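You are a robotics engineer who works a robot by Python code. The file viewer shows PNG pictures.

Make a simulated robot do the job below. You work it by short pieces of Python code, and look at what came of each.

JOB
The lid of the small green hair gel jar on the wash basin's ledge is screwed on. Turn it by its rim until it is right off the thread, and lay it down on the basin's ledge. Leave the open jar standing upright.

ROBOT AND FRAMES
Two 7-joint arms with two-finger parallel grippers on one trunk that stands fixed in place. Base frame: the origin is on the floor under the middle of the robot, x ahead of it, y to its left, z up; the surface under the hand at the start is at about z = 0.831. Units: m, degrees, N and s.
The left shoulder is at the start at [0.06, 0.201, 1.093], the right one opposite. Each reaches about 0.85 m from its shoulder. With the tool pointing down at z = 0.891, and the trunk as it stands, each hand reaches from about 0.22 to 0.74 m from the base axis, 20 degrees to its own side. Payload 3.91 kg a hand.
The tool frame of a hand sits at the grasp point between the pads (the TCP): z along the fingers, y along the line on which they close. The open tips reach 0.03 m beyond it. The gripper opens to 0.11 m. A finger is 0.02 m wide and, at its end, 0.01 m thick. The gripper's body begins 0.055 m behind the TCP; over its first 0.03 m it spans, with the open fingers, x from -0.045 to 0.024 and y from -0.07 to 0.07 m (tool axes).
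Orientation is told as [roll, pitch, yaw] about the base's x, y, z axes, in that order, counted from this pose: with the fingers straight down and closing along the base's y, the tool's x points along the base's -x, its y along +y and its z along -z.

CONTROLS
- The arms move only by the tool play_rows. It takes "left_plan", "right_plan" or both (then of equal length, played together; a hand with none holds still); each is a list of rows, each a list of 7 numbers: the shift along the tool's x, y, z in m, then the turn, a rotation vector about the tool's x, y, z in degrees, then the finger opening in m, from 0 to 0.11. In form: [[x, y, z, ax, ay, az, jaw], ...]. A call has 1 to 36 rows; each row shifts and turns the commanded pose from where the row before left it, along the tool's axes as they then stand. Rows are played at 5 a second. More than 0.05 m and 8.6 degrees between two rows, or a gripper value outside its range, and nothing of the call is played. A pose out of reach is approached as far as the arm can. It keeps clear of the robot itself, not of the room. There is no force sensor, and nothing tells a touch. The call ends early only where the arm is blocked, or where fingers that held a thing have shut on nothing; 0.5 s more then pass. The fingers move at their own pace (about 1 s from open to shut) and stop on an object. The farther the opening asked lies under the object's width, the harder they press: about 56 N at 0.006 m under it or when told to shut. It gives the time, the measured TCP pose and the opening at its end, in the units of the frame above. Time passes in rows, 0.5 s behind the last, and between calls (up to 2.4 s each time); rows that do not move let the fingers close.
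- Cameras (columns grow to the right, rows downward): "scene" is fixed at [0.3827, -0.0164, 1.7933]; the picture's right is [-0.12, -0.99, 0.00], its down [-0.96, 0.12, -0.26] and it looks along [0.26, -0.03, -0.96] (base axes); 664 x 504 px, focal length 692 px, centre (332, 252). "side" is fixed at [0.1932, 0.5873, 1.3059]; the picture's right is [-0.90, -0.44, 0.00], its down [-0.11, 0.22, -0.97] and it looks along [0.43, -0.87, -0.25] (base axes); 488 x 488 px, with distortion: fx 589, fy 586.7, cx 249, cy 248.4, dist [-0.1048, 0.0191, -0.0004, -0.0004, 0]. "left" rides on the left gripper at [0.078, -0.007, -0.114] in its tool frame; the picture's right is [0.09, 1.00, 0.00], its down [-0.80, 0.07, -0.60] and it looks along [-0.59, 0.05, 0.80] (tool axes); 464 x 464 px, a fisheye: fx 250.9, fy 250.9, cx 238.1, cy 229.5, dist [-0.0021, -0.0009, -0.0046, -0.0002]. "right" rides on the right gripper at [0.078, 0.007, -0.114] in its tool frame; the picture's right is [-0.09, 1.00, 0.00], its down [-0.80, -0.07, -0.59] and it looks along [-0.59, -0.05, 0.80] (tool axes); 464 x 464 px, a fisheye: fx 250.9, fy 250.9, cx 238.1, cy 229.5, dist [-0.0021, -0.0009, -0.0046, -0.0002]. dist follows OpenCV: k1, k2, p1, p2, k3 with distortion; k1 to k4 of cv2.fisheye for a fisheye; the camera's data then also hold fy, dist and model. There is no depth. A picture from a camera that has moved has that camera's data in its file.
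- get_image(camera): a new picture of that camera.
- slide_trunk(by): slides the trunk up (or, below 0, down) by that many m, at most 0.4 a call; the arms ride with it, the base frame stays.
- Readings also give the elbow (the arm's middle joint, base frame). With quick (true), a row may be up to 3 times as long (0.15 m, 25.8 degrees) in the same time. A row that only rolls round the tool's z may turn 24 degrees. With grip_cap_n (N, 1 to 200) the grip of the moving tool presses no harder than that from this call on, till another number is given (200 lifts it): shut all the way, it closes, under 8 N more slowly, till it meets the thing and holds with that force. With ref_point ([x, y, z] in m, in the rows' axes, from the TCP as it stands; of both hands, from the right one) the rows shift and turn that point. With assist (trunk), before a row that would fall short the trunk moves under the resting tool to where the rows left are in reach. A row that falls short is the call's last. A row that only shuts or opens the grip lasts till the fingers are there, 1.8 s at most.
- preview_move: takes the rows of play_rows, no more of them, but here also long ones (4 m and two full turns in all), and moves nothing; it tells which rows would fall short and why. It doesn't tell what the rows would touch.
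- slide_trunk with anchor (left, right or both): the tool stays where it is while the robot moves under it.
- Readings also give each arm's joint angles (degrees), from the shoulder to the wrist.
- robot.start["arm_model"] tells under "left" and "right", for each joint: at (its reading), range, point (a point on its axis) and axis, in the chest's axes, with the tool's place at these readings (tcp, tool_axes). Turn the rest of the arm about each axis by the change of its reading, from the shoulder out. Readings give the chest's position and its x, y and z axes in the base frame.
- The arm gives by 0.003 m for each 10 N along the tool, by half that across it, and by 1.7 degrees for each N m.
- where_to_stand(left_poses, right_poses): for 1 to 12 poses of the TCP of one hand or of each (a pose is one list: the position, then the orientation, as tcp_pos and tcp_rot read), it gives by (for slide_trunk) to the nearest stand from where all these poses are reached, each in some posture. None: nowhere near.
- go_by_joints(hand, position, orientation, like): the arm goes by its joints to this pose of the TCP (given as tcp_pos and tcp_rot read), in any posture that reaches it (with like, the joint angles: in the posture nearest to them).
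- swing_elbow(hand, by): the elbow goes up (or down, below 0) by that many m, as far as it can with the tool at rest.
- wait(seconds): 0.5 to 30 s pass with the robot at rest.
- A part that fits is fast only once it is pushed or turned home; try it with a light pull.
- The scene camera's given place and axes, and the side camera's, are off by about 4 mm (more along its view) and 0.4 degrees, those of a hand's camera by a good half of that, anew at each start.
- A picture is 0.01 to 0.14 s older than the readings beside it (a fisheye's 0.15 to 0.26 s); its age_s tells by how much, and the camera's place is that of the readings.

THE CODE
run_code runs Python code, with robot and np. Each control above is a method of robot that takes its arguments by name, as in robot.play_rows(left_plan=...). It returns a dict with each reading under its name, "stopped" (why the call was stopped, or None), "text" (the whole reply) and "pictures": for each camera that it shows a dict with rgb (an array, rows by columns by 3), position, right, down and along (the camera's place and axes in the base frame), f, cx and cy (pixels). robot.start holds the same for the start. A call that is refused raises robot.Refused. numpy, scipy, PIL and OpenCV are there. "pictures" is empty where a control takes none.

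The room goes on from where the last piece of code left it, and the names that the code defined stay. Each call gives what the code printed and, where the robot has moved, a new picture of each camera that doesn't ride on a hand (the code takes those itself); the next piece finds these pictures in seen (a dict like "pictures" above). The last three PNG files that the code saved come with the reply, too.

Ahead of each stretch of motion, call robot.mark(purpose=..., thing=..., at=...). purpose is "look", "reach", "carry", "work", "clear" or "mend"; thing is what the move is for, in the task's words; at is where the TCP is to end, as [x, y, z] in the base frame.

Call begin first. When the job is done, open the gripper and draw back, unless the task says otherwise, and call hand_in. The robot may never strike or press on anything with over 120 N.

Request:
begin()

```text
The code runs in /workdir/runs/start0.
t: 0.0
left_tcp_pos: [0.4086, 0.1818, 1.2121]
left_tcp_rot: [0.1, -0.1, -0.1]
left_gripper_width: 0.1098
left_joint angles: [-24.4, 10.5, 0.2, 87.3, -19.4, 90.7, 25.6]
left_elbow: [0.1163, 0.2926, 1.4131]
right_tcp_pos: [0.4143, -0.163, 1.2417]
right_tcp_rot: [0.1, 0.0, -0.2]
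right_gripper_width: 0.1103
right_joint angles: [-15.7, 9.4, 6.6, 82.3, -18.9, 95.1, 21.8]
right_elbow: [0.1146, -0.3004, 1.4118]
trunk travel left (down, up): [-0.537, 0.053]
chest position: [0.0088, 0.0191, 1.0978]
chest axes: [[1.0, 0.0, -0.0076], [-0.0001, 0.9998, -0.0178], [0.0076, 0.0178, 0.9998]]
at 0 s; pictures: scene, side
```

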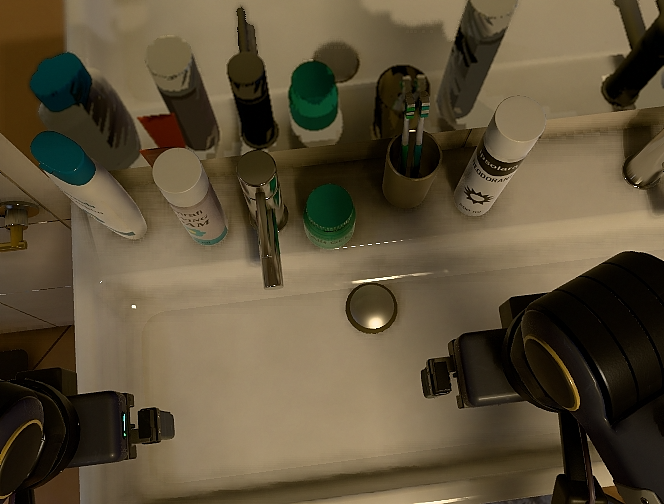

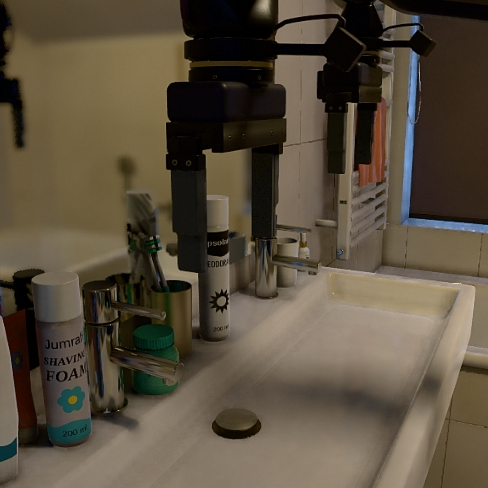

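```python
import cv2, json
from PIL import Image
st=robot.start
print(st.keys())
print(st['text'])
print(json.dumps(st['arm_model'],default=lambda x:np.array(x).tolist()))
for k,p in st['pictures'].items():
    print(k,{a:b for a,b in p.items() if a!='rgb'})
def crop(p,box,s,name,gain=1.0):
    im=p['rgb'] if isinstance(p,dict) else p
    x0,y0,x1,y1=box
    c=im[y0:y1,x0:x1]
    c=cv2.resize(c,None,fx=s,fy=s,interpolation=cv2.INTER_CUBIC)
    c=(255*(c/255.)**(1/gain)).clip(0,255).astype(np.uint8)
    Image.fromarray(c).save(name)
crop(st['pictures']['scene'],(220,110,480,310),4,'a.png',1.5)
crop(st['pictures']['side'],(60,250,260,450),5,'b.png',1.5)
L=robot.get_image(camera='left');R=robot.get_image(camera='right')
print(L['text'])
Image.fromarray(np.hstack([L['pictures']['left']['rgb'],R['pictures']['right']['rgb']])).save('c.png')
```

```text
dict_keys(['stopped', 'text', 't', 'left_tcp_pos', 'left_tcp_rot', 'left_gripper_width', 'left_joint angles', 'left_elbow', 'right_tcp_pos', 'right_tcp_rot', 'right_gripper_width', 'right_joint angles', 'right_elbow', 'trunk travel left (down, up)', 'chest position', 'chest axes', 'pictures', 'arm_model'])
t: 0.0
left_tcp_pos: [0.4086, 0.1818, 1.2121]
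left_tcp_rot: [0.1, -0.1, -0.1]
left_gripper_width: 0.1098
left_joint angles: [-24.4, 10.5, 0.2, 87.3, -19.4, 90.7, 25.6]
left_elbow: [0.1163, 0.2926, 1.4131]
right_tcp_pos: [0.4143, -0.163, 1.2417]
right_tcp_rot: [0.1, 0.0, -0.2]
right_gripper_width: 0.1103
right_joint angles: [-15.7, 9.4, 6.6, 82.3, -18.9, 95.1, 21.8]
right_elbow: [0.1146, -0.3004, 1.4118]
trunk travel left (down, up): [-0.537, 0.053]
chest position: [0.0088, 0.0191, 1.0978]
chest axes: [[1.0, 0.0, -0.0076], [-0.0001, 0.9998, -0.0178], [0.0076, 0.0178, 0.9998]]
{"left": {"at": [-24.39, 10.46, 0.21, 87.35, -19.37, 90.7, 25.61], "range": [[-129.0, 129.0], [-84.0, 118.0], [-147.0, 147.0], [2.0, 152.0], [-164.0, 164.0], [-115.0, 115.0], [-172.0, 172.0]], "point": [[0.0528, 0.1295, -0.1525], [0.0517, 0.182, -0.0004], [0.0677, 0.2074, 0.0965], [0.1051, 0.2665, 0.3225], [0.195, 0.2231, 0.3238], [0.3861, 0.131, 0.3266], [0.3874, 0.1335, 0.2566]], "axis": [[-0.0072, 0.3262, 0.9453], [0.4152, 0.8609, -0.2939], [-0.1581, -0.2499, -0.9553], [0.4185, 0.8593, -0.294], [-0.9007, 0.4342, -0.013], [0.4334, 0.9003, 0.0396], [-0.0178, -0.0354, 0.9992]], "slides": [false, false, false, false, false, false, false], "tcp": [0.3898, 0.1383, 0.1217], "tool_axes": [[-0.9999, 0.002, -0.0177], [0.0014, 0.9994, 0.0354], [0.0178, 0.0354, -0.9992]]}, "right": {"at": [-15.69, 9.4, 6.6, 82.31, -18.92, 95.1, 21.83], "range": [[-129.0, 129.0], [-84.0, 118.0], [-147.0, 147.0], [2.0, 152.0], [-164.0, 164.0], [-115.0, 115.0], [-172.0, 172.0]], "point": [[0.0529, -0.1629, -0.1577], [0.0517, -0.2207, -0.0075], [0.0669, -0.2525, 0.0875], [0.1025, -0.3267, 0.3094], [0.1948, -0.2904, 0.321], [0.3909, -0.2133, 0.3456], [0.392, -0.2108, 0.2757]], "axis": [[0.0071, 0.3595, -0.9331], [-0.2731, 0.8983, 0.3441], [0.1501, -0.3135, 0.9377], [-0.3806,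 0.857, 0.3474], [0.9244, 0.3634, 0.1161], [-0.3687, 0.9292, 0.0269], [0.0156, 0.0351, -0.9993]], "slides": [false, false, false, false, false, false, false], "tcp": [0.3941, -0.2061, 0.1408], "tool_axes": [[-0.9999, 0.004, -0.0154], [0.0034, 0.9994, 0.0352], [0.0156, 0.0351, -0.9993]]}}
scene {'position': array([ 0.3827, -0.0164,  1.7933]), 'right': array([-0.123 , -0.9924,  0.    ]), 'down': array([-0.9571,  0.1186, -0.2643]), 'along': array([ 0.2622, -0.0325, -0.9645]), 'f': 692.4, 'cx': 332.0, 'cy': 252.0, 'age_s': 0.107}
right {'position': array([ 0.3336, -0.1558,  1.3566]), 'right': array([ 0.0908,  0.9959, -0.0011]), 'down': array([ 0.8016, -0.0725,  0.5935]), 'along': array([ 0.5909, -0.0547, -0.8049]), 'f': 250.9, 'cx': 238.1, 'cy': 229.5, 'fy': 250.9, 'dist': array([-0.0021, -0.0009, -0.0046, -0.0002]), 'model': 'fisheye', 'age_s': 0.204}
left {'position': array([0.3301, 0.1742, 1.3259]), 'right': array([-8.610e-02,  9.963e-01, -8.000e-04]), 'down': array([0.7994, 0.0696, 0.5968]), 'along': array([ 0.5946,  0.0508, -0.8024]), 'f': 250.9, 'cx': 238.1, 'cy': 229.5, 'fy': 250.9, 'dist': array([-0.0021, -0.0009, -0.0046, -0.0002]), 'model': 'fisheye', 'age_s': 0.199}
side {'position': array([0.1932, 0.5873, 1.3059]), 'right': array([-0.8963, -0.4435,  0.    ]), 'down': array([-0.1101,  0.2226, -0.9687]), 'along': array([ 0.4296, -0.8682, -0.2483]), 'f': 589.0, 'cx': 249.0, 'cy': 248.4, 'fy': 586.7, 'dist': array([-0.1048,  0.0191, -0.0004, -0.0004,  0.    ]), 'model': 'radial', 'age_s': 0.068}
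taken
at 0 s; pictures: a.png, b.png, c.png
```

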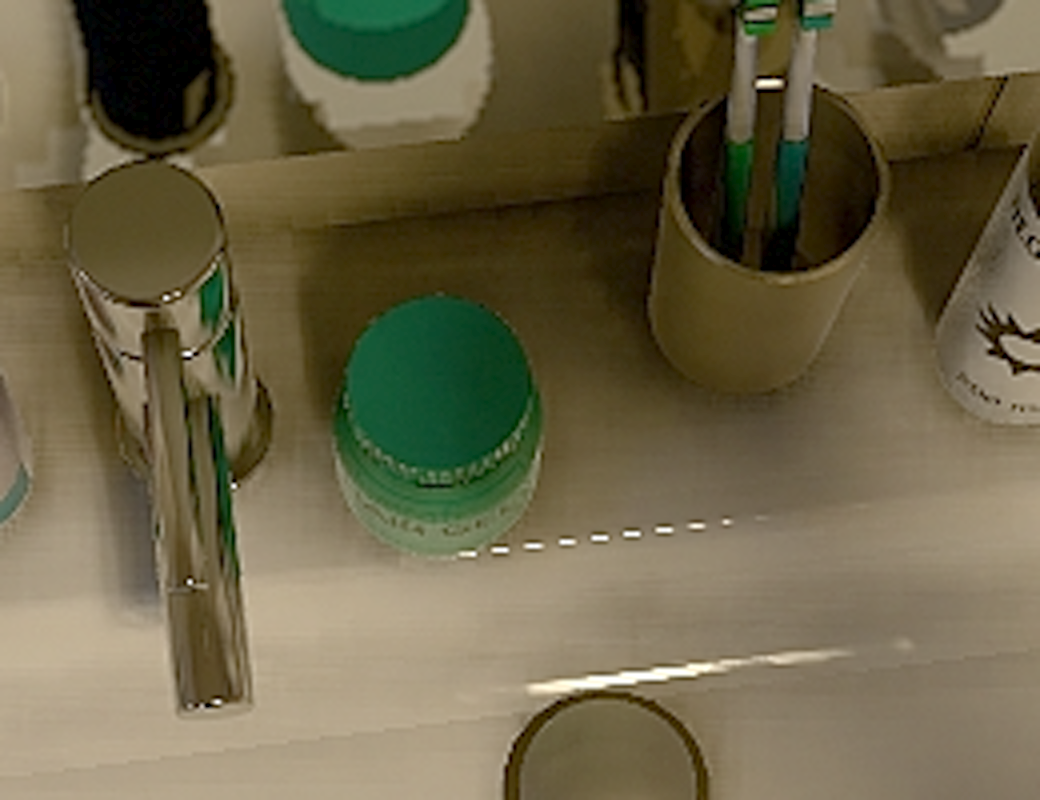

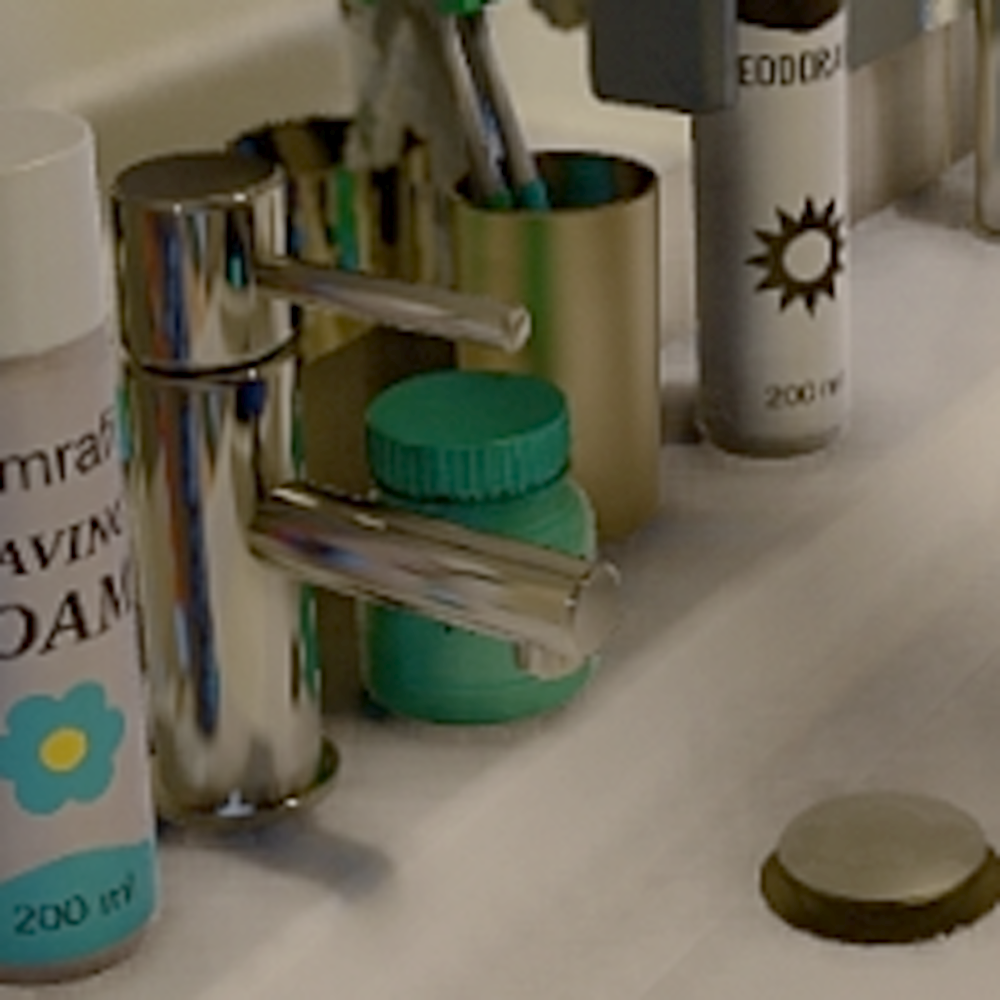

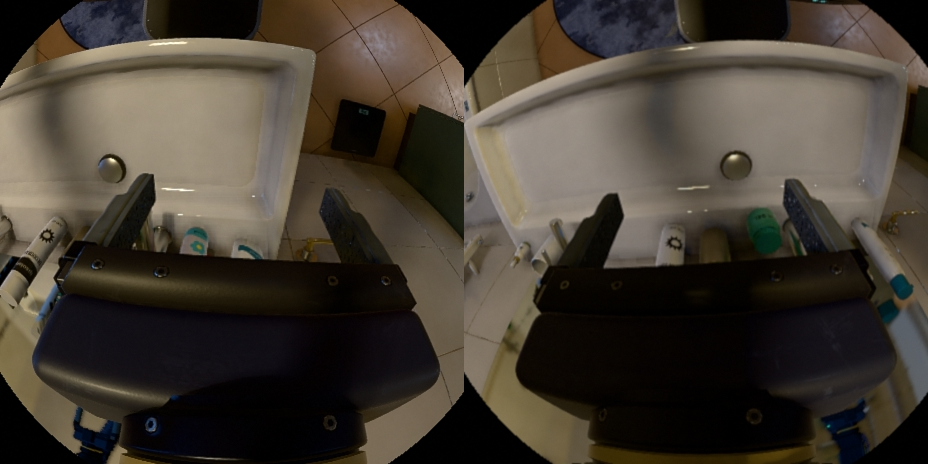

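```python
from scipy.spatial.transform import Rotation as Rot
from scipy.optimize import least_squares
def Kof(p): return np.array([[p['f'],0,p['cx']],[0,p.get('fy',p['f']),p['cy']],[0,0,1.]])
def Rof(p):
    M=np.array([p['right'],p['down'],p['along']],float)
    u,s,vt=np.linalg.svd(M); return u@vt
def proj(p,X):
    X=np.atleast_2d(np.array(X,float)); Xc=(X-p['position'])@Rof(p).T
    m=p.get('model')
    if m=='fisheye':
        r=np.hypot(Xc[:,0],Xc[:,1]); th=np.arctan2(r,Xc[:,2]); k=p['dist']
        td=th*(1+k[0]*th**2+k[1]*th**4+k[2]*th**6+k[3]*th**8)
        s=td/np.maximum(r,1e-9)
        return np.c_[p['cx']+p['f']*s*Xc[:,0],p['cy']+p['fy']*s*Xc[:,1]]
    d=np.array(p['dist'],float) if m else np.zeros(5)
    return cv2.projectPoints(Xc,np.zeros(3),np.zeros(3),Kof(p),d)[0].reshape(-1,2)
def ray(p,uv):
    uv=np.array(uv,float).reshape(1,1,2); m=p.get('model')
    if m=='fisheye': n=cv2.fisheye.undistortPoints(uv,Kof(p),np.array(p['dist'],float)).ravel()
    else: n=cv2.undistortPoints(uv,Kof(p),np.array(p['dist'],float) if m else np.zeros(5)).ravel()
    d=Rof(p).T@np.array([n[0],n[1],1]); return np.array(p['position'],float),d/np.linalg.norm(d)
def onz(p,uv,z):
    o,d=ray(p,uv); return o+d*(z-o[2])/d[2]
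def tri(*obs):
    A=np.zeros((3,3));b=np.zeros(3);rs=[]
    for p,uv in obs:
        o,d=ray(p,uv);M=np.eye(3)-np.outer(d,d);A+=M;b+=M@o;rs.append((o,M))
    X=np.linalg.solve(A,b); return X.round(4),[round(np.linalg.norm(M@(X-o)),4) for o,M in rs]
np.set_printoptions(precision=4,suppress=True)
S0=st['pictures']['scene'];D0=st['pictures']['side'];R0=R['pictures']['right'];L0=L['pictures']['left']
sa=lambda x,y:(220+x/4-.375,110+y/4-.375)
sb=lambda x,y:(60+x/5-.4,250+y/5-.4)
print('lid top',tri((S0,sa(439,381)),(D0,sb(467,408))))
print('tap top',tri((S0,sa(147,230)),(D0,sb(197,177))))
print('cup top',tri((S0,sa(777,180)),(D0,sb(555,182))))
print('drain',tri((S0,(371.5,306)),(D0,sb(882,843))))
print('lever tip',tri((S0,sa(188,585)),(D0,sb(516,322))))
print('spout tip',tri((S0,sa(215,708)),(D0,sb(603,570))))
print('foam top',tri((S0,(177,171)),(D0,(56,277))))
print('deo top',tri((S0,(520,117)),(D0,(213,197))))
crop(R0,(180,150,380,290),5,'a.png',1.8)
crop(S0,(0,0,664,504),2,'b.png',1.5)
crop(D0,(0,0,488,488),2,'c.png',1.7)
```

```text
lid top (array([ 0.6614, -0.0485,  0.985 ]), [np.float64(0.0014), np.float64(0.0014)])
tap top (array([0.6852, 0.0304, 1.0735]), [np.float64(0.001), np.float64(0.001)])
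cup top (array([ 0.7022, -0.1567,  1.0153]), [np.float64(0.0013), np.float64(0.0013)])
drain (array([ 0.5538, -0.0937,  0.8496]), [np.float64(0.0021), np.float64(0.0021)])
lever tip (array([0.5878, 0.0304, 1.0505]), [np.float64(0.0015), np.float64(0.0015)])
spout tip (array([0.5659, 0.03  , 0.9886]), [np.float64(0.002), np.float64(0.002)])
foam top (array([0.6768, 0.1121, 1.1079]), [np.float64(0.0009), np.float64(0.0009)])
deo top (array([ 0.6745, -0.247 ,  1.1478]), [np.float64(0.002), np.float64(0.002)])
at 0 s; pictures: a.png, b.png, c.png
```

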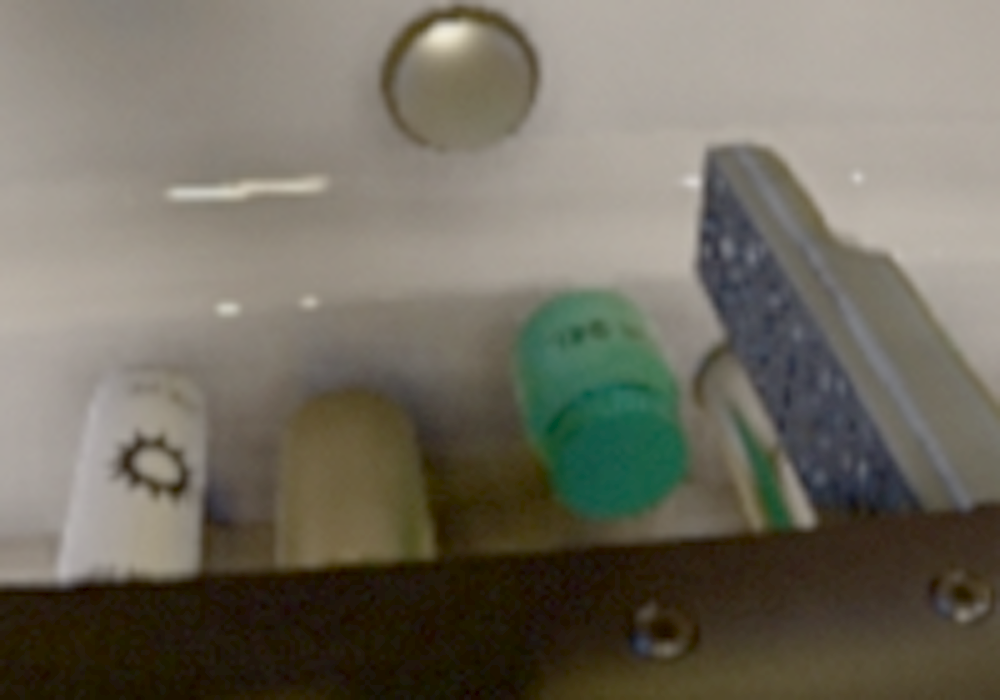

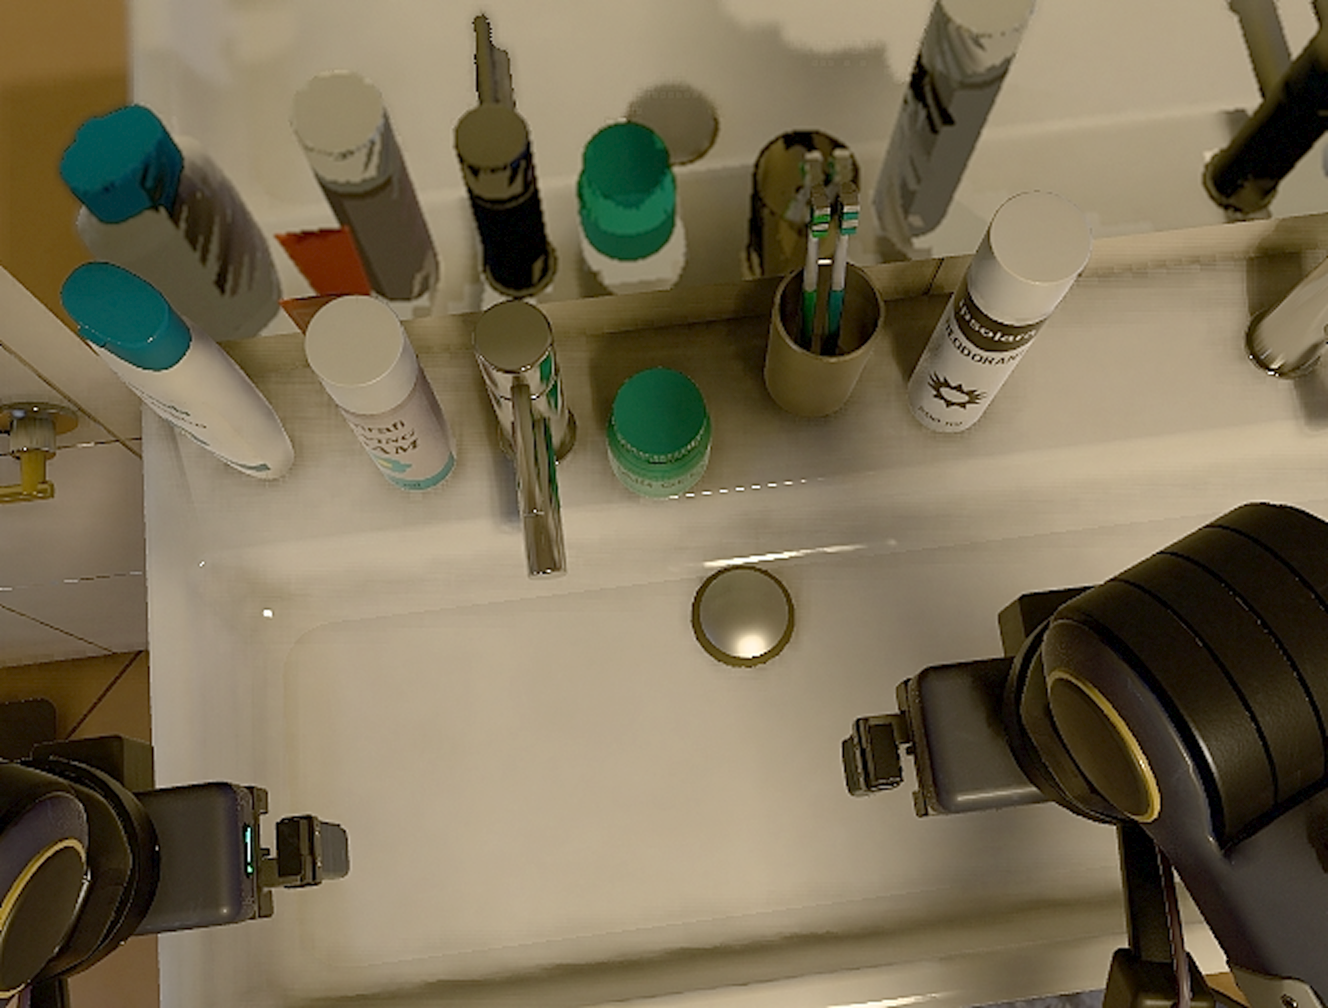

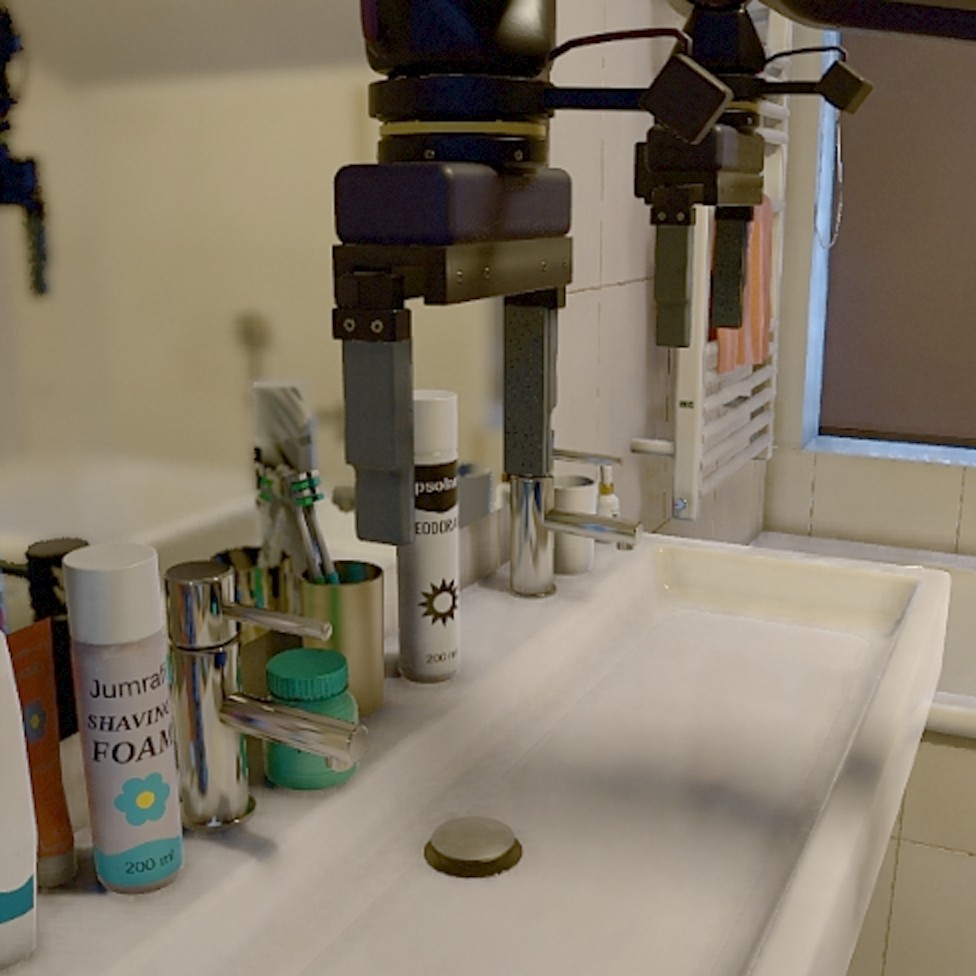

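```python
sr=lambda x,y:(180+x/5-.4,150+y/5-.4)
print('lid top',tri((S0,sa(439,381)),(D0,sb(467,408)),(R0,sr(620,463))))
print('lid top',tri((D0,sb(467,408)),(R0,sr(620,463))))
print('drain',tri((S0,(371.5,306)),(D0,sb(882,843)),(R0,sr(460,85))))
def circ(c,r,z,n=72):
    a=np.linspace(0,2*np.pi,n); return np.c_[c[0]+r*np.cos(a),c[1]+r*np.sin(a),np.full(n,z)]
def over(p,box,s,curves,name=None,gain=1.6):
    x0,y0,x1,y1=box
    c=cv2.resize(p['rgb'][y0:y1,x0:x1],None,fx=s,fy=s,interpolation=cv2.INTER_CUBIC)
    c=np.ascontiguousarray((255*(c/255.)**(1/gain)).clip(0,255).astype(np.uint8))
    cols=[(255,0,0),(255,255,0),(0,128,255),(255,0,255),(255,255,255),(0,255,255)]
    for i,X in enumerate(curves):
        uv=(proj(p,X)-[x0,y0]+.5)*s-.5
        if len(uv)==1: cv2.circle(c,tuple(int(v) for v in uv[0].round()),3,cols[i%6],-1)
        else: cv2.polylines(c,[uv.round().astype(np.int32)],False,cols[i%6],1,cv2.LINE_AA)
    if name: Image.fromarray(c).save(name)
    return c
J=np.array([0.661,-0.0485])
cv=[circ(J,0.0285,0.985),circ(J,0.0285,0.968),circ(J,0.033,0.955),circ(J,0.033,0.905)]
over(S0,(290,170,370,260),10,cv,'a.png');over(D0,(115,310,200,405),10,cv,'b.png');over(R0,(270,195,335,265),12,cv,'c.png')
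```

```text
lid top (array([ 0.6611, -0.0511,  0.9798]), [np.float64(0.0045), np.float64(0.0037), np.float64(0.0065)])
lid top (array([ 0.6591, -0.053 ,  0.98  ]), [np.float64(0.0047), np.float64(0.0047)])
drain (array([ 0.5526, -0.0979,  0.8442]), [np.float64(0.0061), np.float64(0.0029), np.float64(0.0073)])
at 0 s; pictures: a.png, b.png, c.png
```

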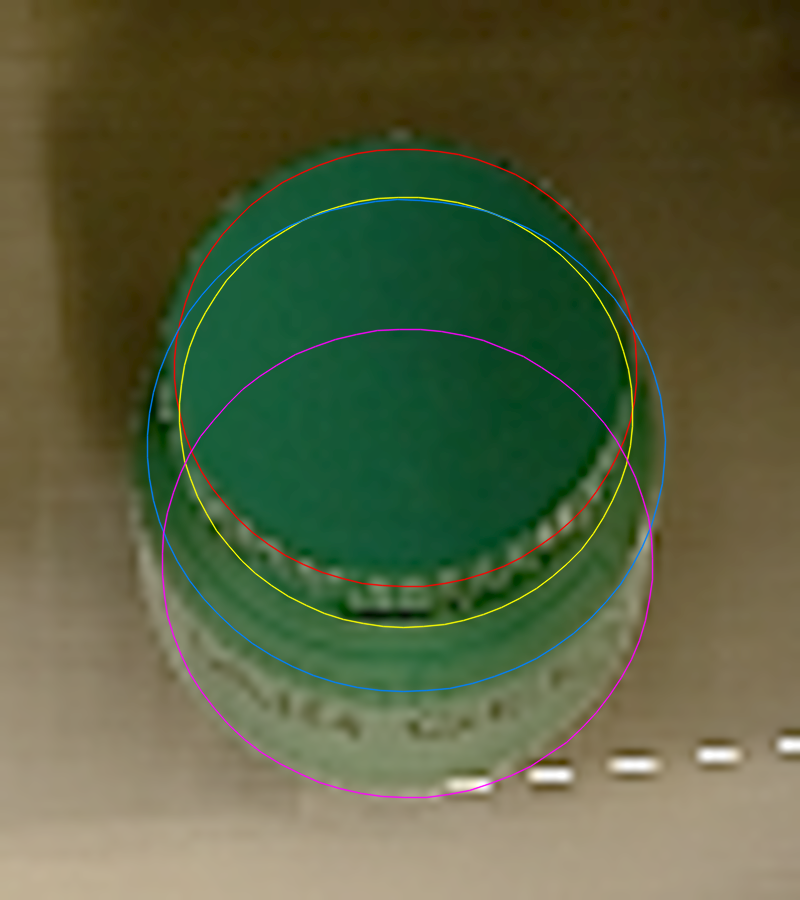

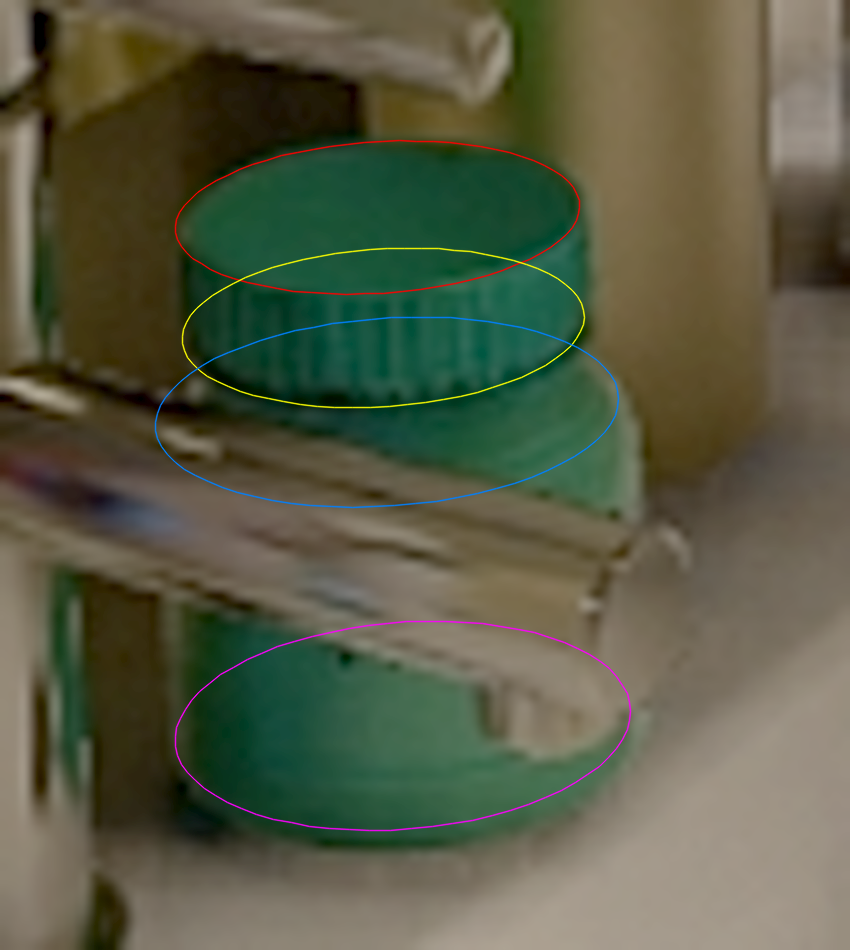

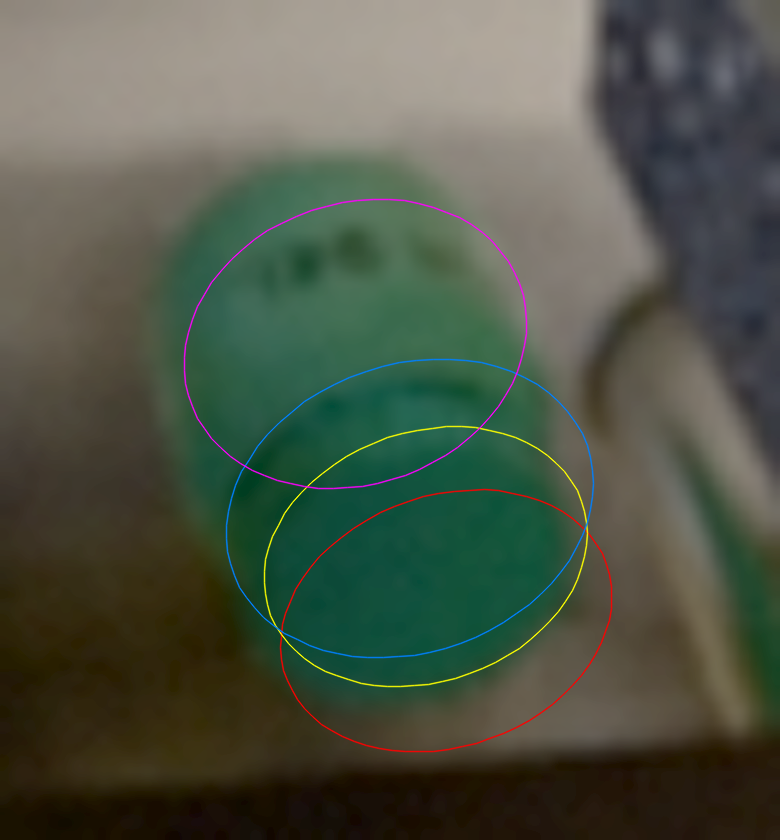

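```python
R_ref=np.diag([-1.,1,-1])
def R_of(rpy): return Rot.from_euler('xyz',rpy,degrees=True).as_matrix()@R_ref
def rpy_of(Rm): return Rot.from_matrix(Rm@R_ref.T).as_euler('xyz',degrees=True)
def pose(r,h): return np.array(r[h+'_tcp_pos'],float),R_of(r[h+'_tcp_rot'])
def box(x,y,z):
    c=lambda i,j,k:[x[i],y[j],z[k]]
    return np.array([c(0,0,0),c(1,0,0),c(1,1,0),c(0,1,0),c(0,0,0),c(0,0,1),c(1,0,1),c(1,0,0),c(1,0,1),c(1,1,1),c(1,1,0),c(1,1,1),c(0,1,1),c(0,1,0),c(0,1,1),c(0,0,1)],float)
def dens(X,n=6):
    return np.vstack([np.linspace(a,b,n,endpoint=False) for a,b in zip(X[:-1],X[1:])]+[X[-1:]])
def grip_curves(P,Rm,w):
    bs=[box((-.01,.01),(w/2,w/2+.01),(-.04,.03)),box((-.01,.01),(-w/2-.01,-w/2),(-.04,.03)),box((-.045,.024),(-.07,.07),(-.085,-.055))]
    return [dens(b)@Rm.T+P for b in bs]
gl=grip_curves(*pose(st,'left'),.11);gr=grip_curves(*pose(st,'right'),.11)
over(D0,(140,0,440,290),4,gl+gr,'a.png',2)
a=over(S0,(0,340,200,504),5,gl,None,2);b=over(S0,(400,280,600,444),5,gr,None,2)
Image.fromarray(np.vstack([a,b])).save('b.png')
a=over(L0,(40,140,440,330),4,gl,None,2);b=over(R0,(40,140,440,330),4,gr,None,2)
Image.fromarray(np.vstack([a,b])).save('c.png')
for n,uv in dict(edge1=(335,248),edge2=(402,240),wall1=(310,167),wall2=(600,130),tap2=(642,171),deo=(472,197),cupb=(405,181),floor1=(300,289)).items(): print(n,onz(S0,uv,0.90))
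```

```text
edge1 [ 0.6306 -0.0512  0.9   ]
edge2 [ 0.6306 -0.1419  0.9   ]
wall1 [ 0.7504 -0.0313  0.9   ]
wall2 [ 0.7557 -0.4422  0.9   ]
tap2 [ 0.6881 -0.4859  0.9   ]
deo [ 0.6794 -0.2461  0.9   ]
cupb [ 0.7138 -0.1587  0.9   ]
floor1 [0.5806 0.0016 0.9   ]
at 0 s; pictures: a.png, b.png, c.png
```

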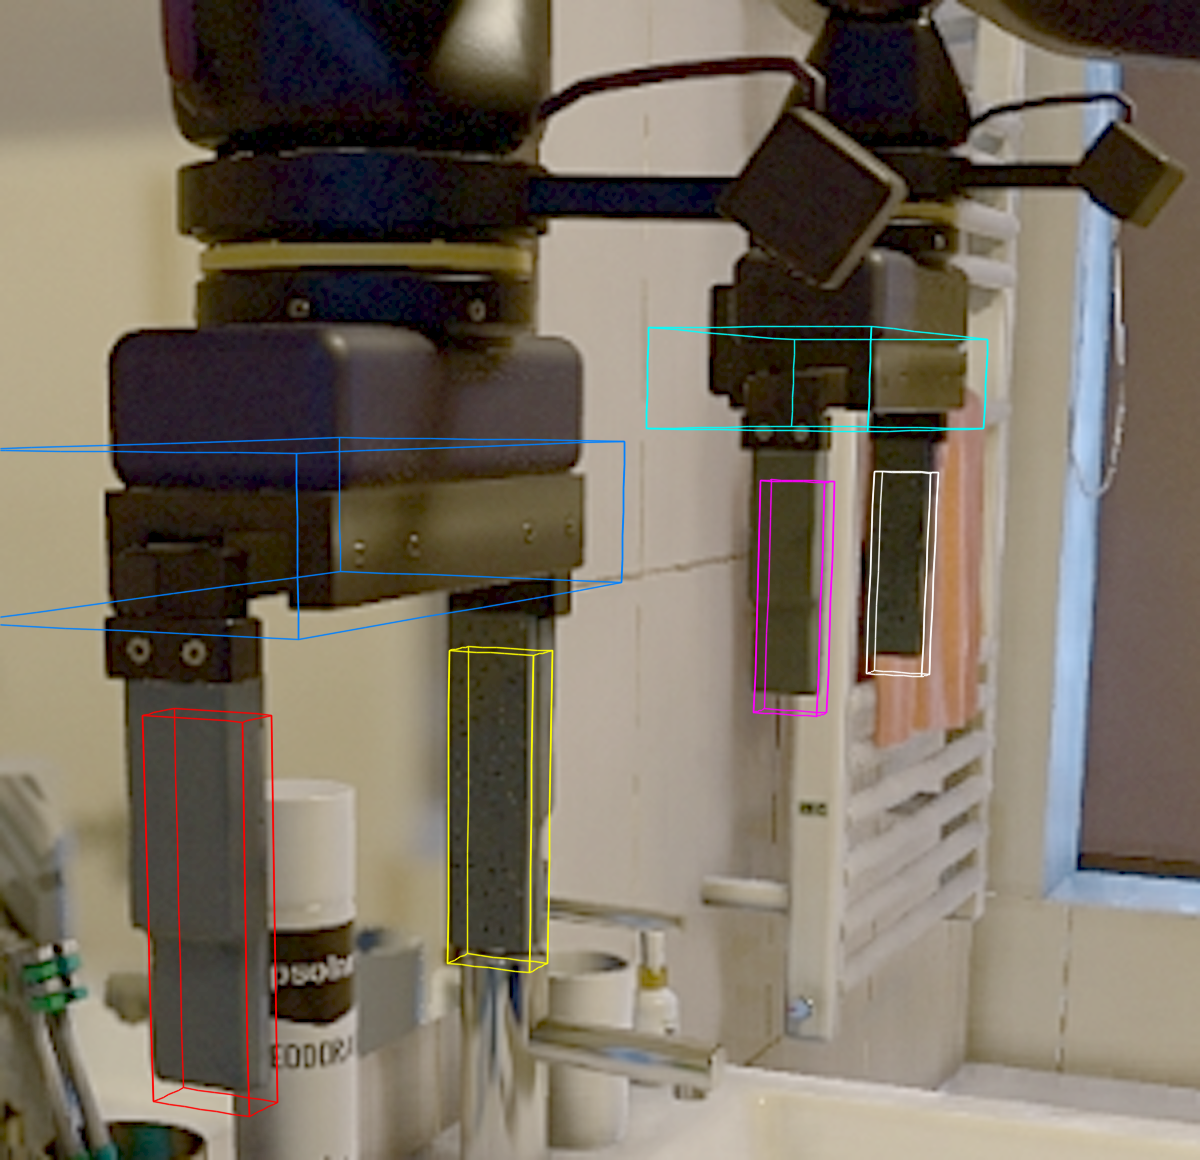

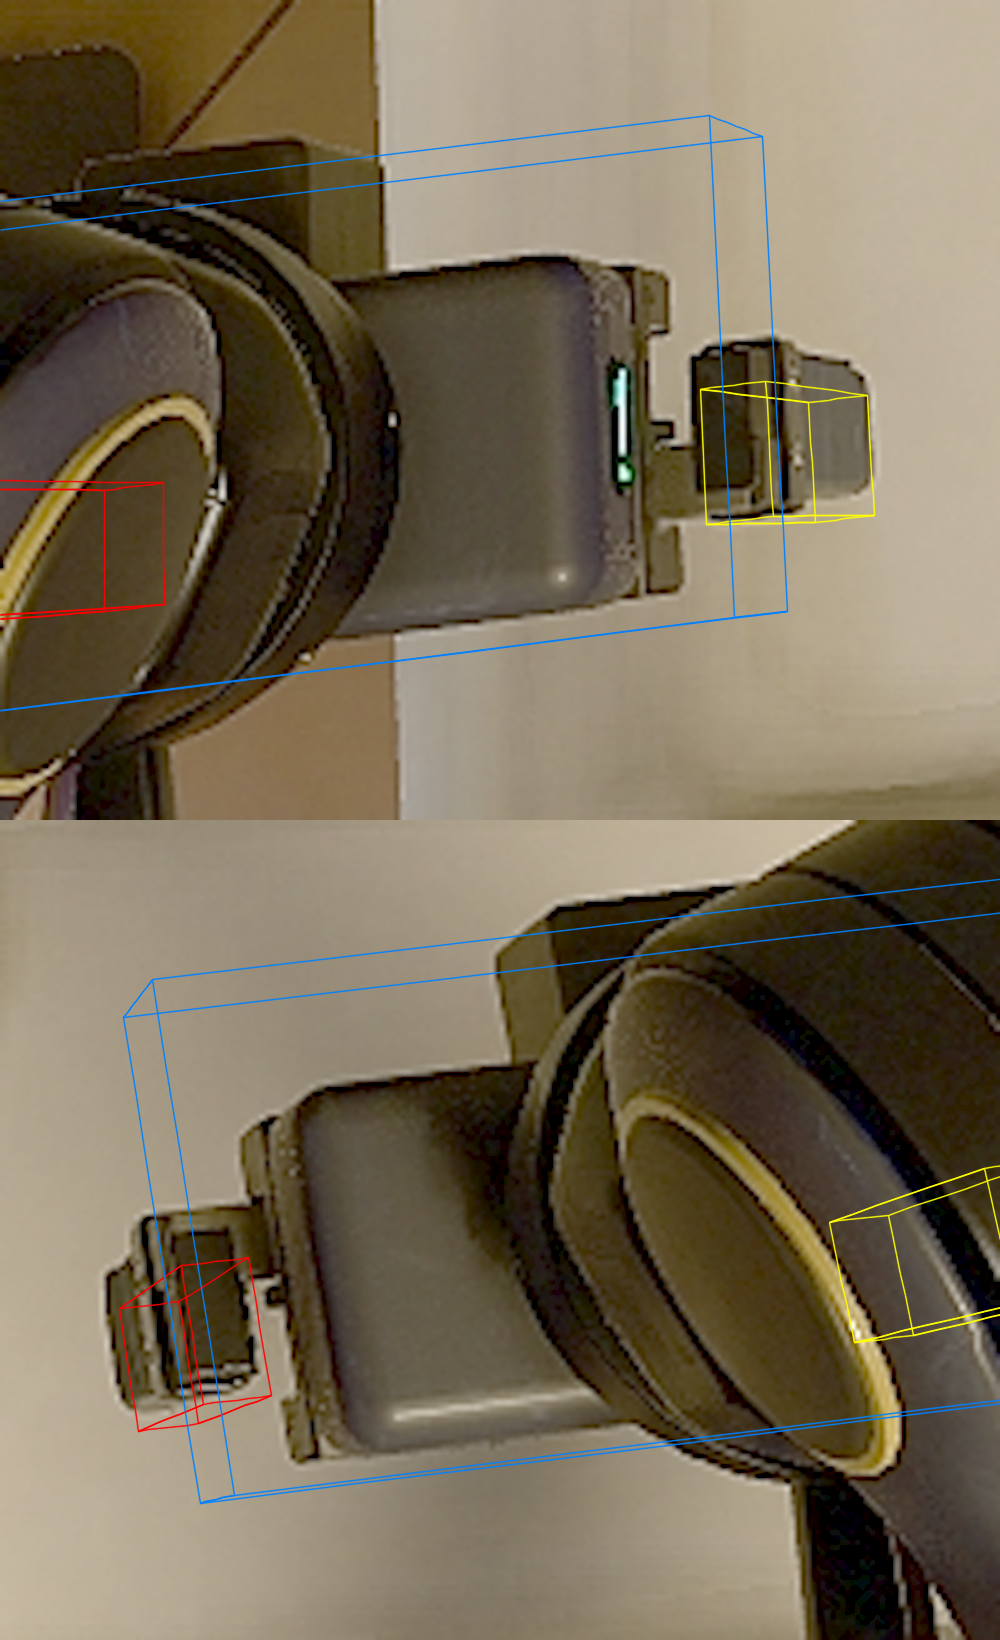

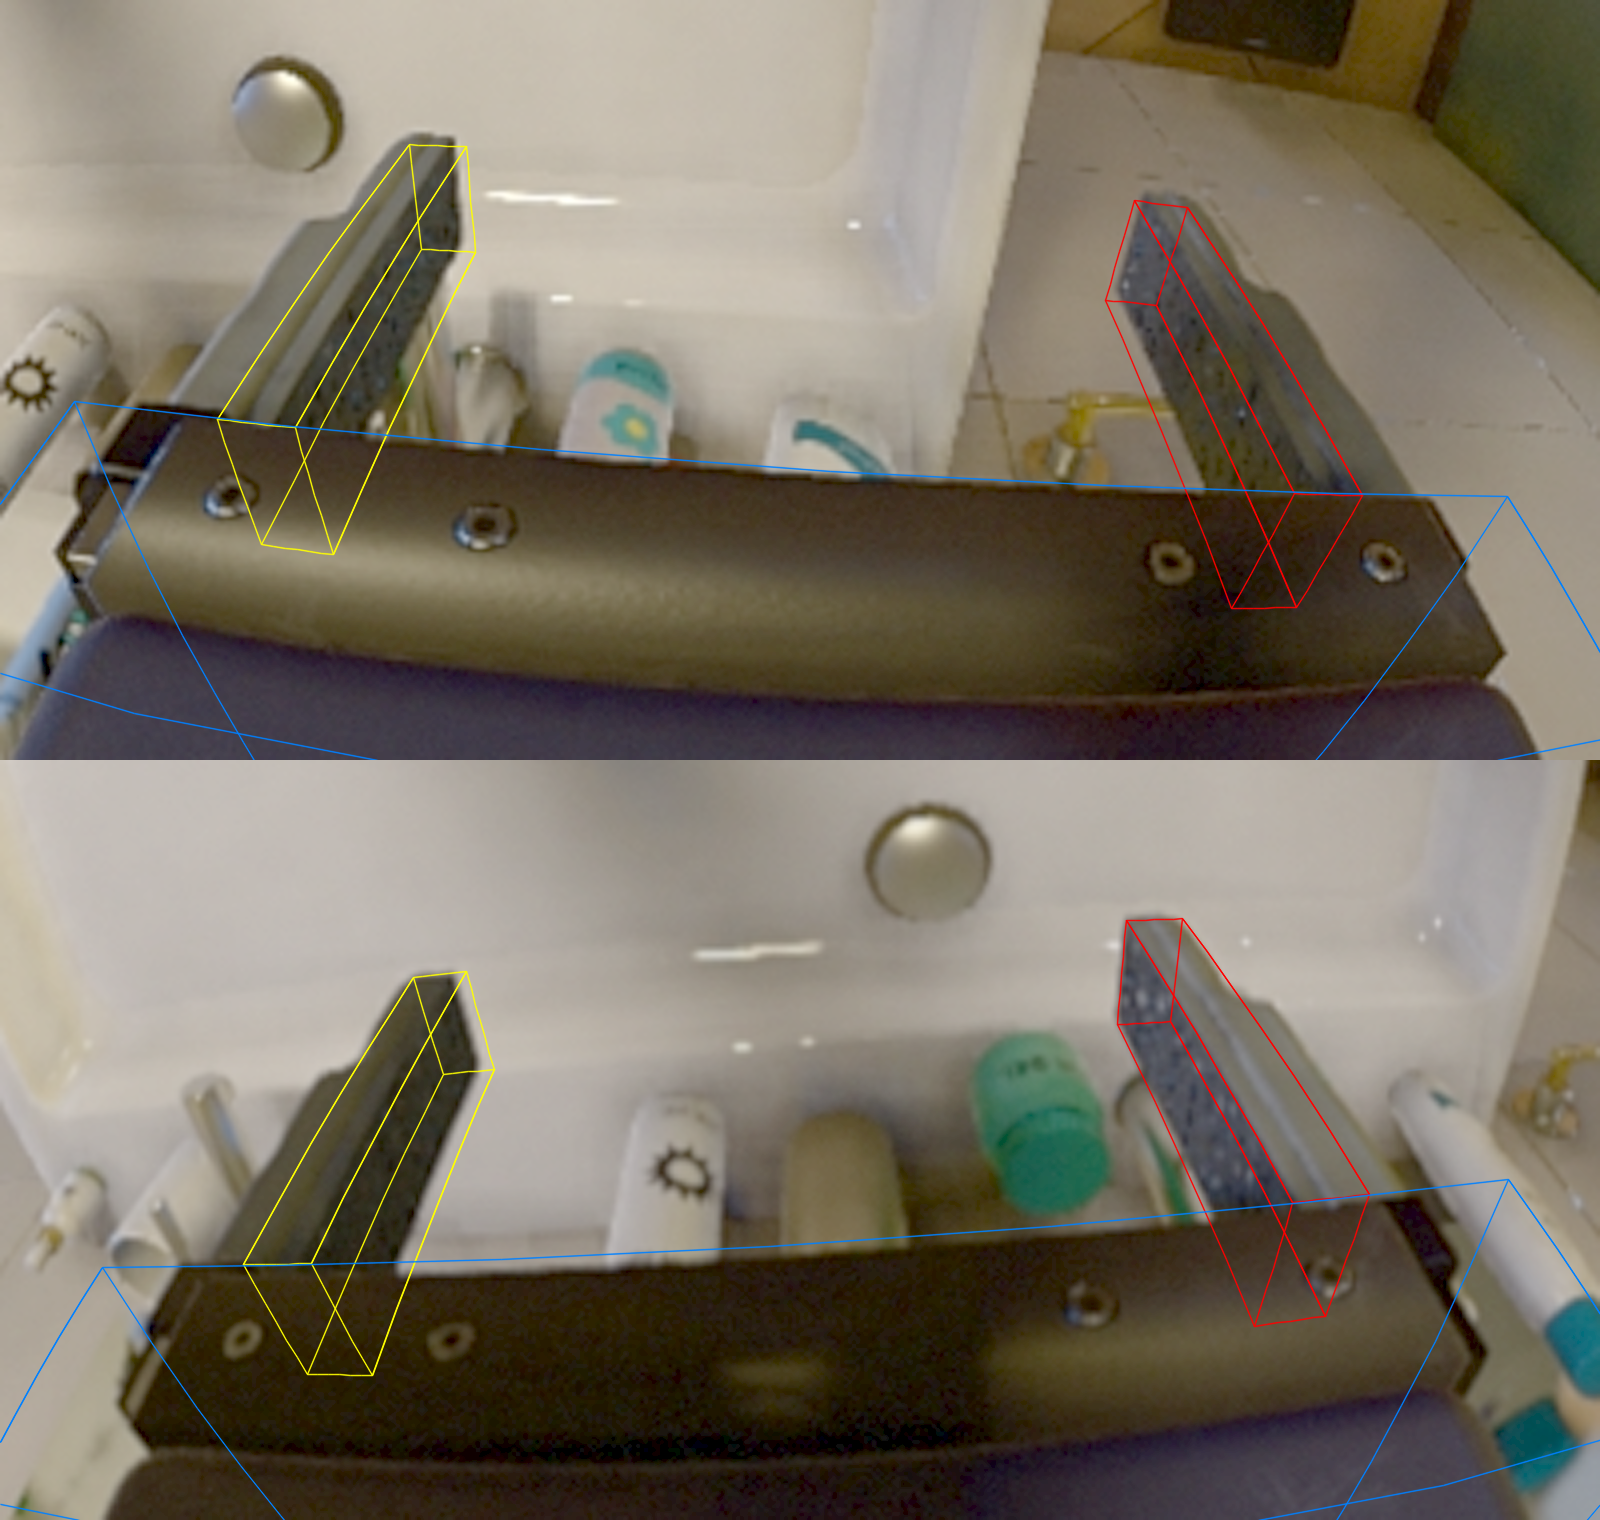

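```python
def corr(p,d):
    q=dict(p);Rm=Rof(p)
    q['position']=np.array(p['position'])+Rm.T@d[:3]
    R2=Rot.from_rotvec(d[3:]).as_matrix()@Rm
    q['right'],q['down'],q['along']=R2
    return q
PL,RL=pose(st,'left');PR,RR=pose(st,'right')
known=[] # cam, pic, X, uv, sigma
def addoff(cam,p,X,off,sig=0.7): known.append((cam,p,X,proj(p,X)[0]+np.array(off),sig))
addoff('side',D0,PL+RL@[0,.06,.03],(-5/4,-18/4));addoff('side',D0,PL+RL@[0,-.06,.03],(0,-14/4))
addoff('side',D0,PR+RR@[0,.06,.03],(-5/4,-21/4));addoff('side',D0,PR+RR@[0,-.06,.03],(-5/4,-21/4))
known.append(('scene',S0,PL+RL@[0,-.071,.007],np.array([868/5-.4,340+428/5-.4]),np.array([3,1.])))
known.append(('scene',S0,PR+RR@[0,.071,.007],np.array([400+113/5-.4,280+(1338-820)/5-.4]),np.array([3,1.])))
addoff('left',L0,PL+RL@[0,-.056,.03],(-7/4,-8/4));addoff('left',L0,PL+RL@[0,.056,.03],(5/4,-8/4))
addoff('right',R0,PR+RR@[0,-.056,.03],(-9/4,-2/4));addoff('right',R0,PR+RR@[0,.056,.03],(-3/4,-3/4))
addoff('left',L0,PL+RL@[.024,0,-.055],(0,1),np.array([5,1.5]));addoff('right',R0,PR+RR@[.024,0,-.055],(0,2.2),np.array([5,1.5]))
free={'lid':[('scene',S0,sa(439,381)),('side',D0,sb(467,408)),('right',R0,sr(620,463))],
 'drain':[('scene',S0,(371.5,306)),('side',D0,sb(882,843)),('right',R0,sr(461,84)),('left',L0,(40+284/4-.4,140+119/4-.4))]}
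cams=['scene','side','left','right']
def bundle():
    names=list(free)
    x0=np.r_[np.zeros(24),np.concatenate([tri(*[(p,uv) for c,p,uv in free[n]])[0] for n in names])]
    def f(x):
        d={c:x[6*i:6*i+6] for i,c in enumerate(cams)};r=[]
        for c in cams:
            k=1 if c in('scene','side') else .6
            r+=list(d[c]/(k*np.array([.003,.003,.005,.006,.006,.006])))
        for c,p,X,uv,s in known: r+=list((proj(corr(p,d[c]),X)[0]-uv)/s)
        for i,n in enumerate(names):
            for c,p,uv in free[n]: r+=list((proj(corr(p,d[c]),x[24+3*i:27+3*i])[0]-uv)/.5)
        return np.array(r)
    s=least_squares(f,x0,x_scale=.01)
    print('cost',s.cost,s.fun.round(1))
    for i,n in enumerate(names): print(n,s.x[24+3*i:27+3*i])
    return {c:s.x[6*i:6*i+6] for i,c in enumerate(cams)}
DC=bundle();print(DC)
S=corr(S0,DC['scene']);D=corr(D0,DC['side'])
print('tap top',tri((S,sa(147,230)),(D,sb(197,177))))
print('cup top',tri((S,sa(777,180)),(D,sb(555,182))))
print('lever tip',tri((S,sa(188,585)),(D,sb(516,322))))
print('spout tip',tri((S,sa(215,708)),(D,sb(603,570))))
print('deo top',tri((S,(520,117)),(D,(213,197))))
def R_side(yaw,tilt):
    return R_of([0,-(90-tilt),yaw])
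print(R_side(10,10))
def rows_to(P0,R0_,poses):
    rows=[];P,Rm=P0,R0_
    for P1,R1,w in poses:
        rows.append([*map(float,Rm.T@(np.array(P1)-P)),*map(float,Rot.from_matrix(Rm.T@R1).as_rotvec(degrees=True)),float(w)]);P,Rm=np.array(P1),R1
    return rows
Rg=R_side(8,12);G=np.array([.658,-.051,.922])-Rg[:,2]*.012
pv=robot.preview_move(left_plan=rows_to(PL,RL,[(G-Rg[:,2]*.12,Rg,.09),(G,Rg,.09)]))
print(pv)
```

```text
cost 10.657005653643507 [-0.3  0.3  0.1  0.9 -0.9 -0.3 -0.2 -0.5 -0.   1.8 -0.5  0.2  0.2  0.1
  1.   1.   0.4  0.2  0.2 -0.3  0.5  1.1 -1.1 -0.5  0.6  0.4 -1.4 -1.5
  0.3  0.4  0.2  0.3 -0.3 -0.2 -1.   0.1  0.1  0.1  0.1  0.7 -0.1  0.3
 -0.   0.  -0.1 -0.9 -0.5 -0.7 -0.1 -0.   0.3  0.2 -0.   0.4  0.5  0.2
  0.   0.4  0.8  0.3 -0.4  0.3]
lid [ 0.6599 -0.0514  0.9753]
drain [ 0.5511 -0.0976  0.8379]
{'scene': array([-0.0009,  0.0008,  0.0004,  0.0052, -0.0055, -0.002 ]), 'side': array([-0.0007, -0.0016, -0.0002,  0.0108, -0.003 ,  0.0014]), 'left': array([0.0004, 0.0002, 0.0031, 0.0035, 0.0015, 0.0009]), 'right': array([ 0.0004, -0.0005,  0.0016,  0.0041, -0.0038, -0.0019])}
tap top (array([0.684 , 0.0284, 1.0655]), [np.float64(0.0002), np.float64(0.0002)])
cup top (array([ 0.7015, -0.1611,  1.0045]), [np.float64(0.0), np.float64(0.0)])
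lever tip (array([0.5859, 0.0287, 1.043 ]), [np.float64(0.0001), np.float64(0.0001)])
spout tip (array([0.5637, 0.0281, 0.9806]), [np.float64(0.0004), np.float64(0.0004)])
deo top (array([ 0.6743, -0.2525,  1.1376]), [np.float64(0.0011), np.float64(0.0011)])
[[-0.171  -0.1736  0.9698]
 [-0.0302  0.9848  0.171 ]
 [-0.9848  0.     -0.1736]]
{'stopped': None, 'text': 'every row is in reach', 'every row is in reach': '', 'pictures': {}}
at 0 s; pictures: scene, side
```

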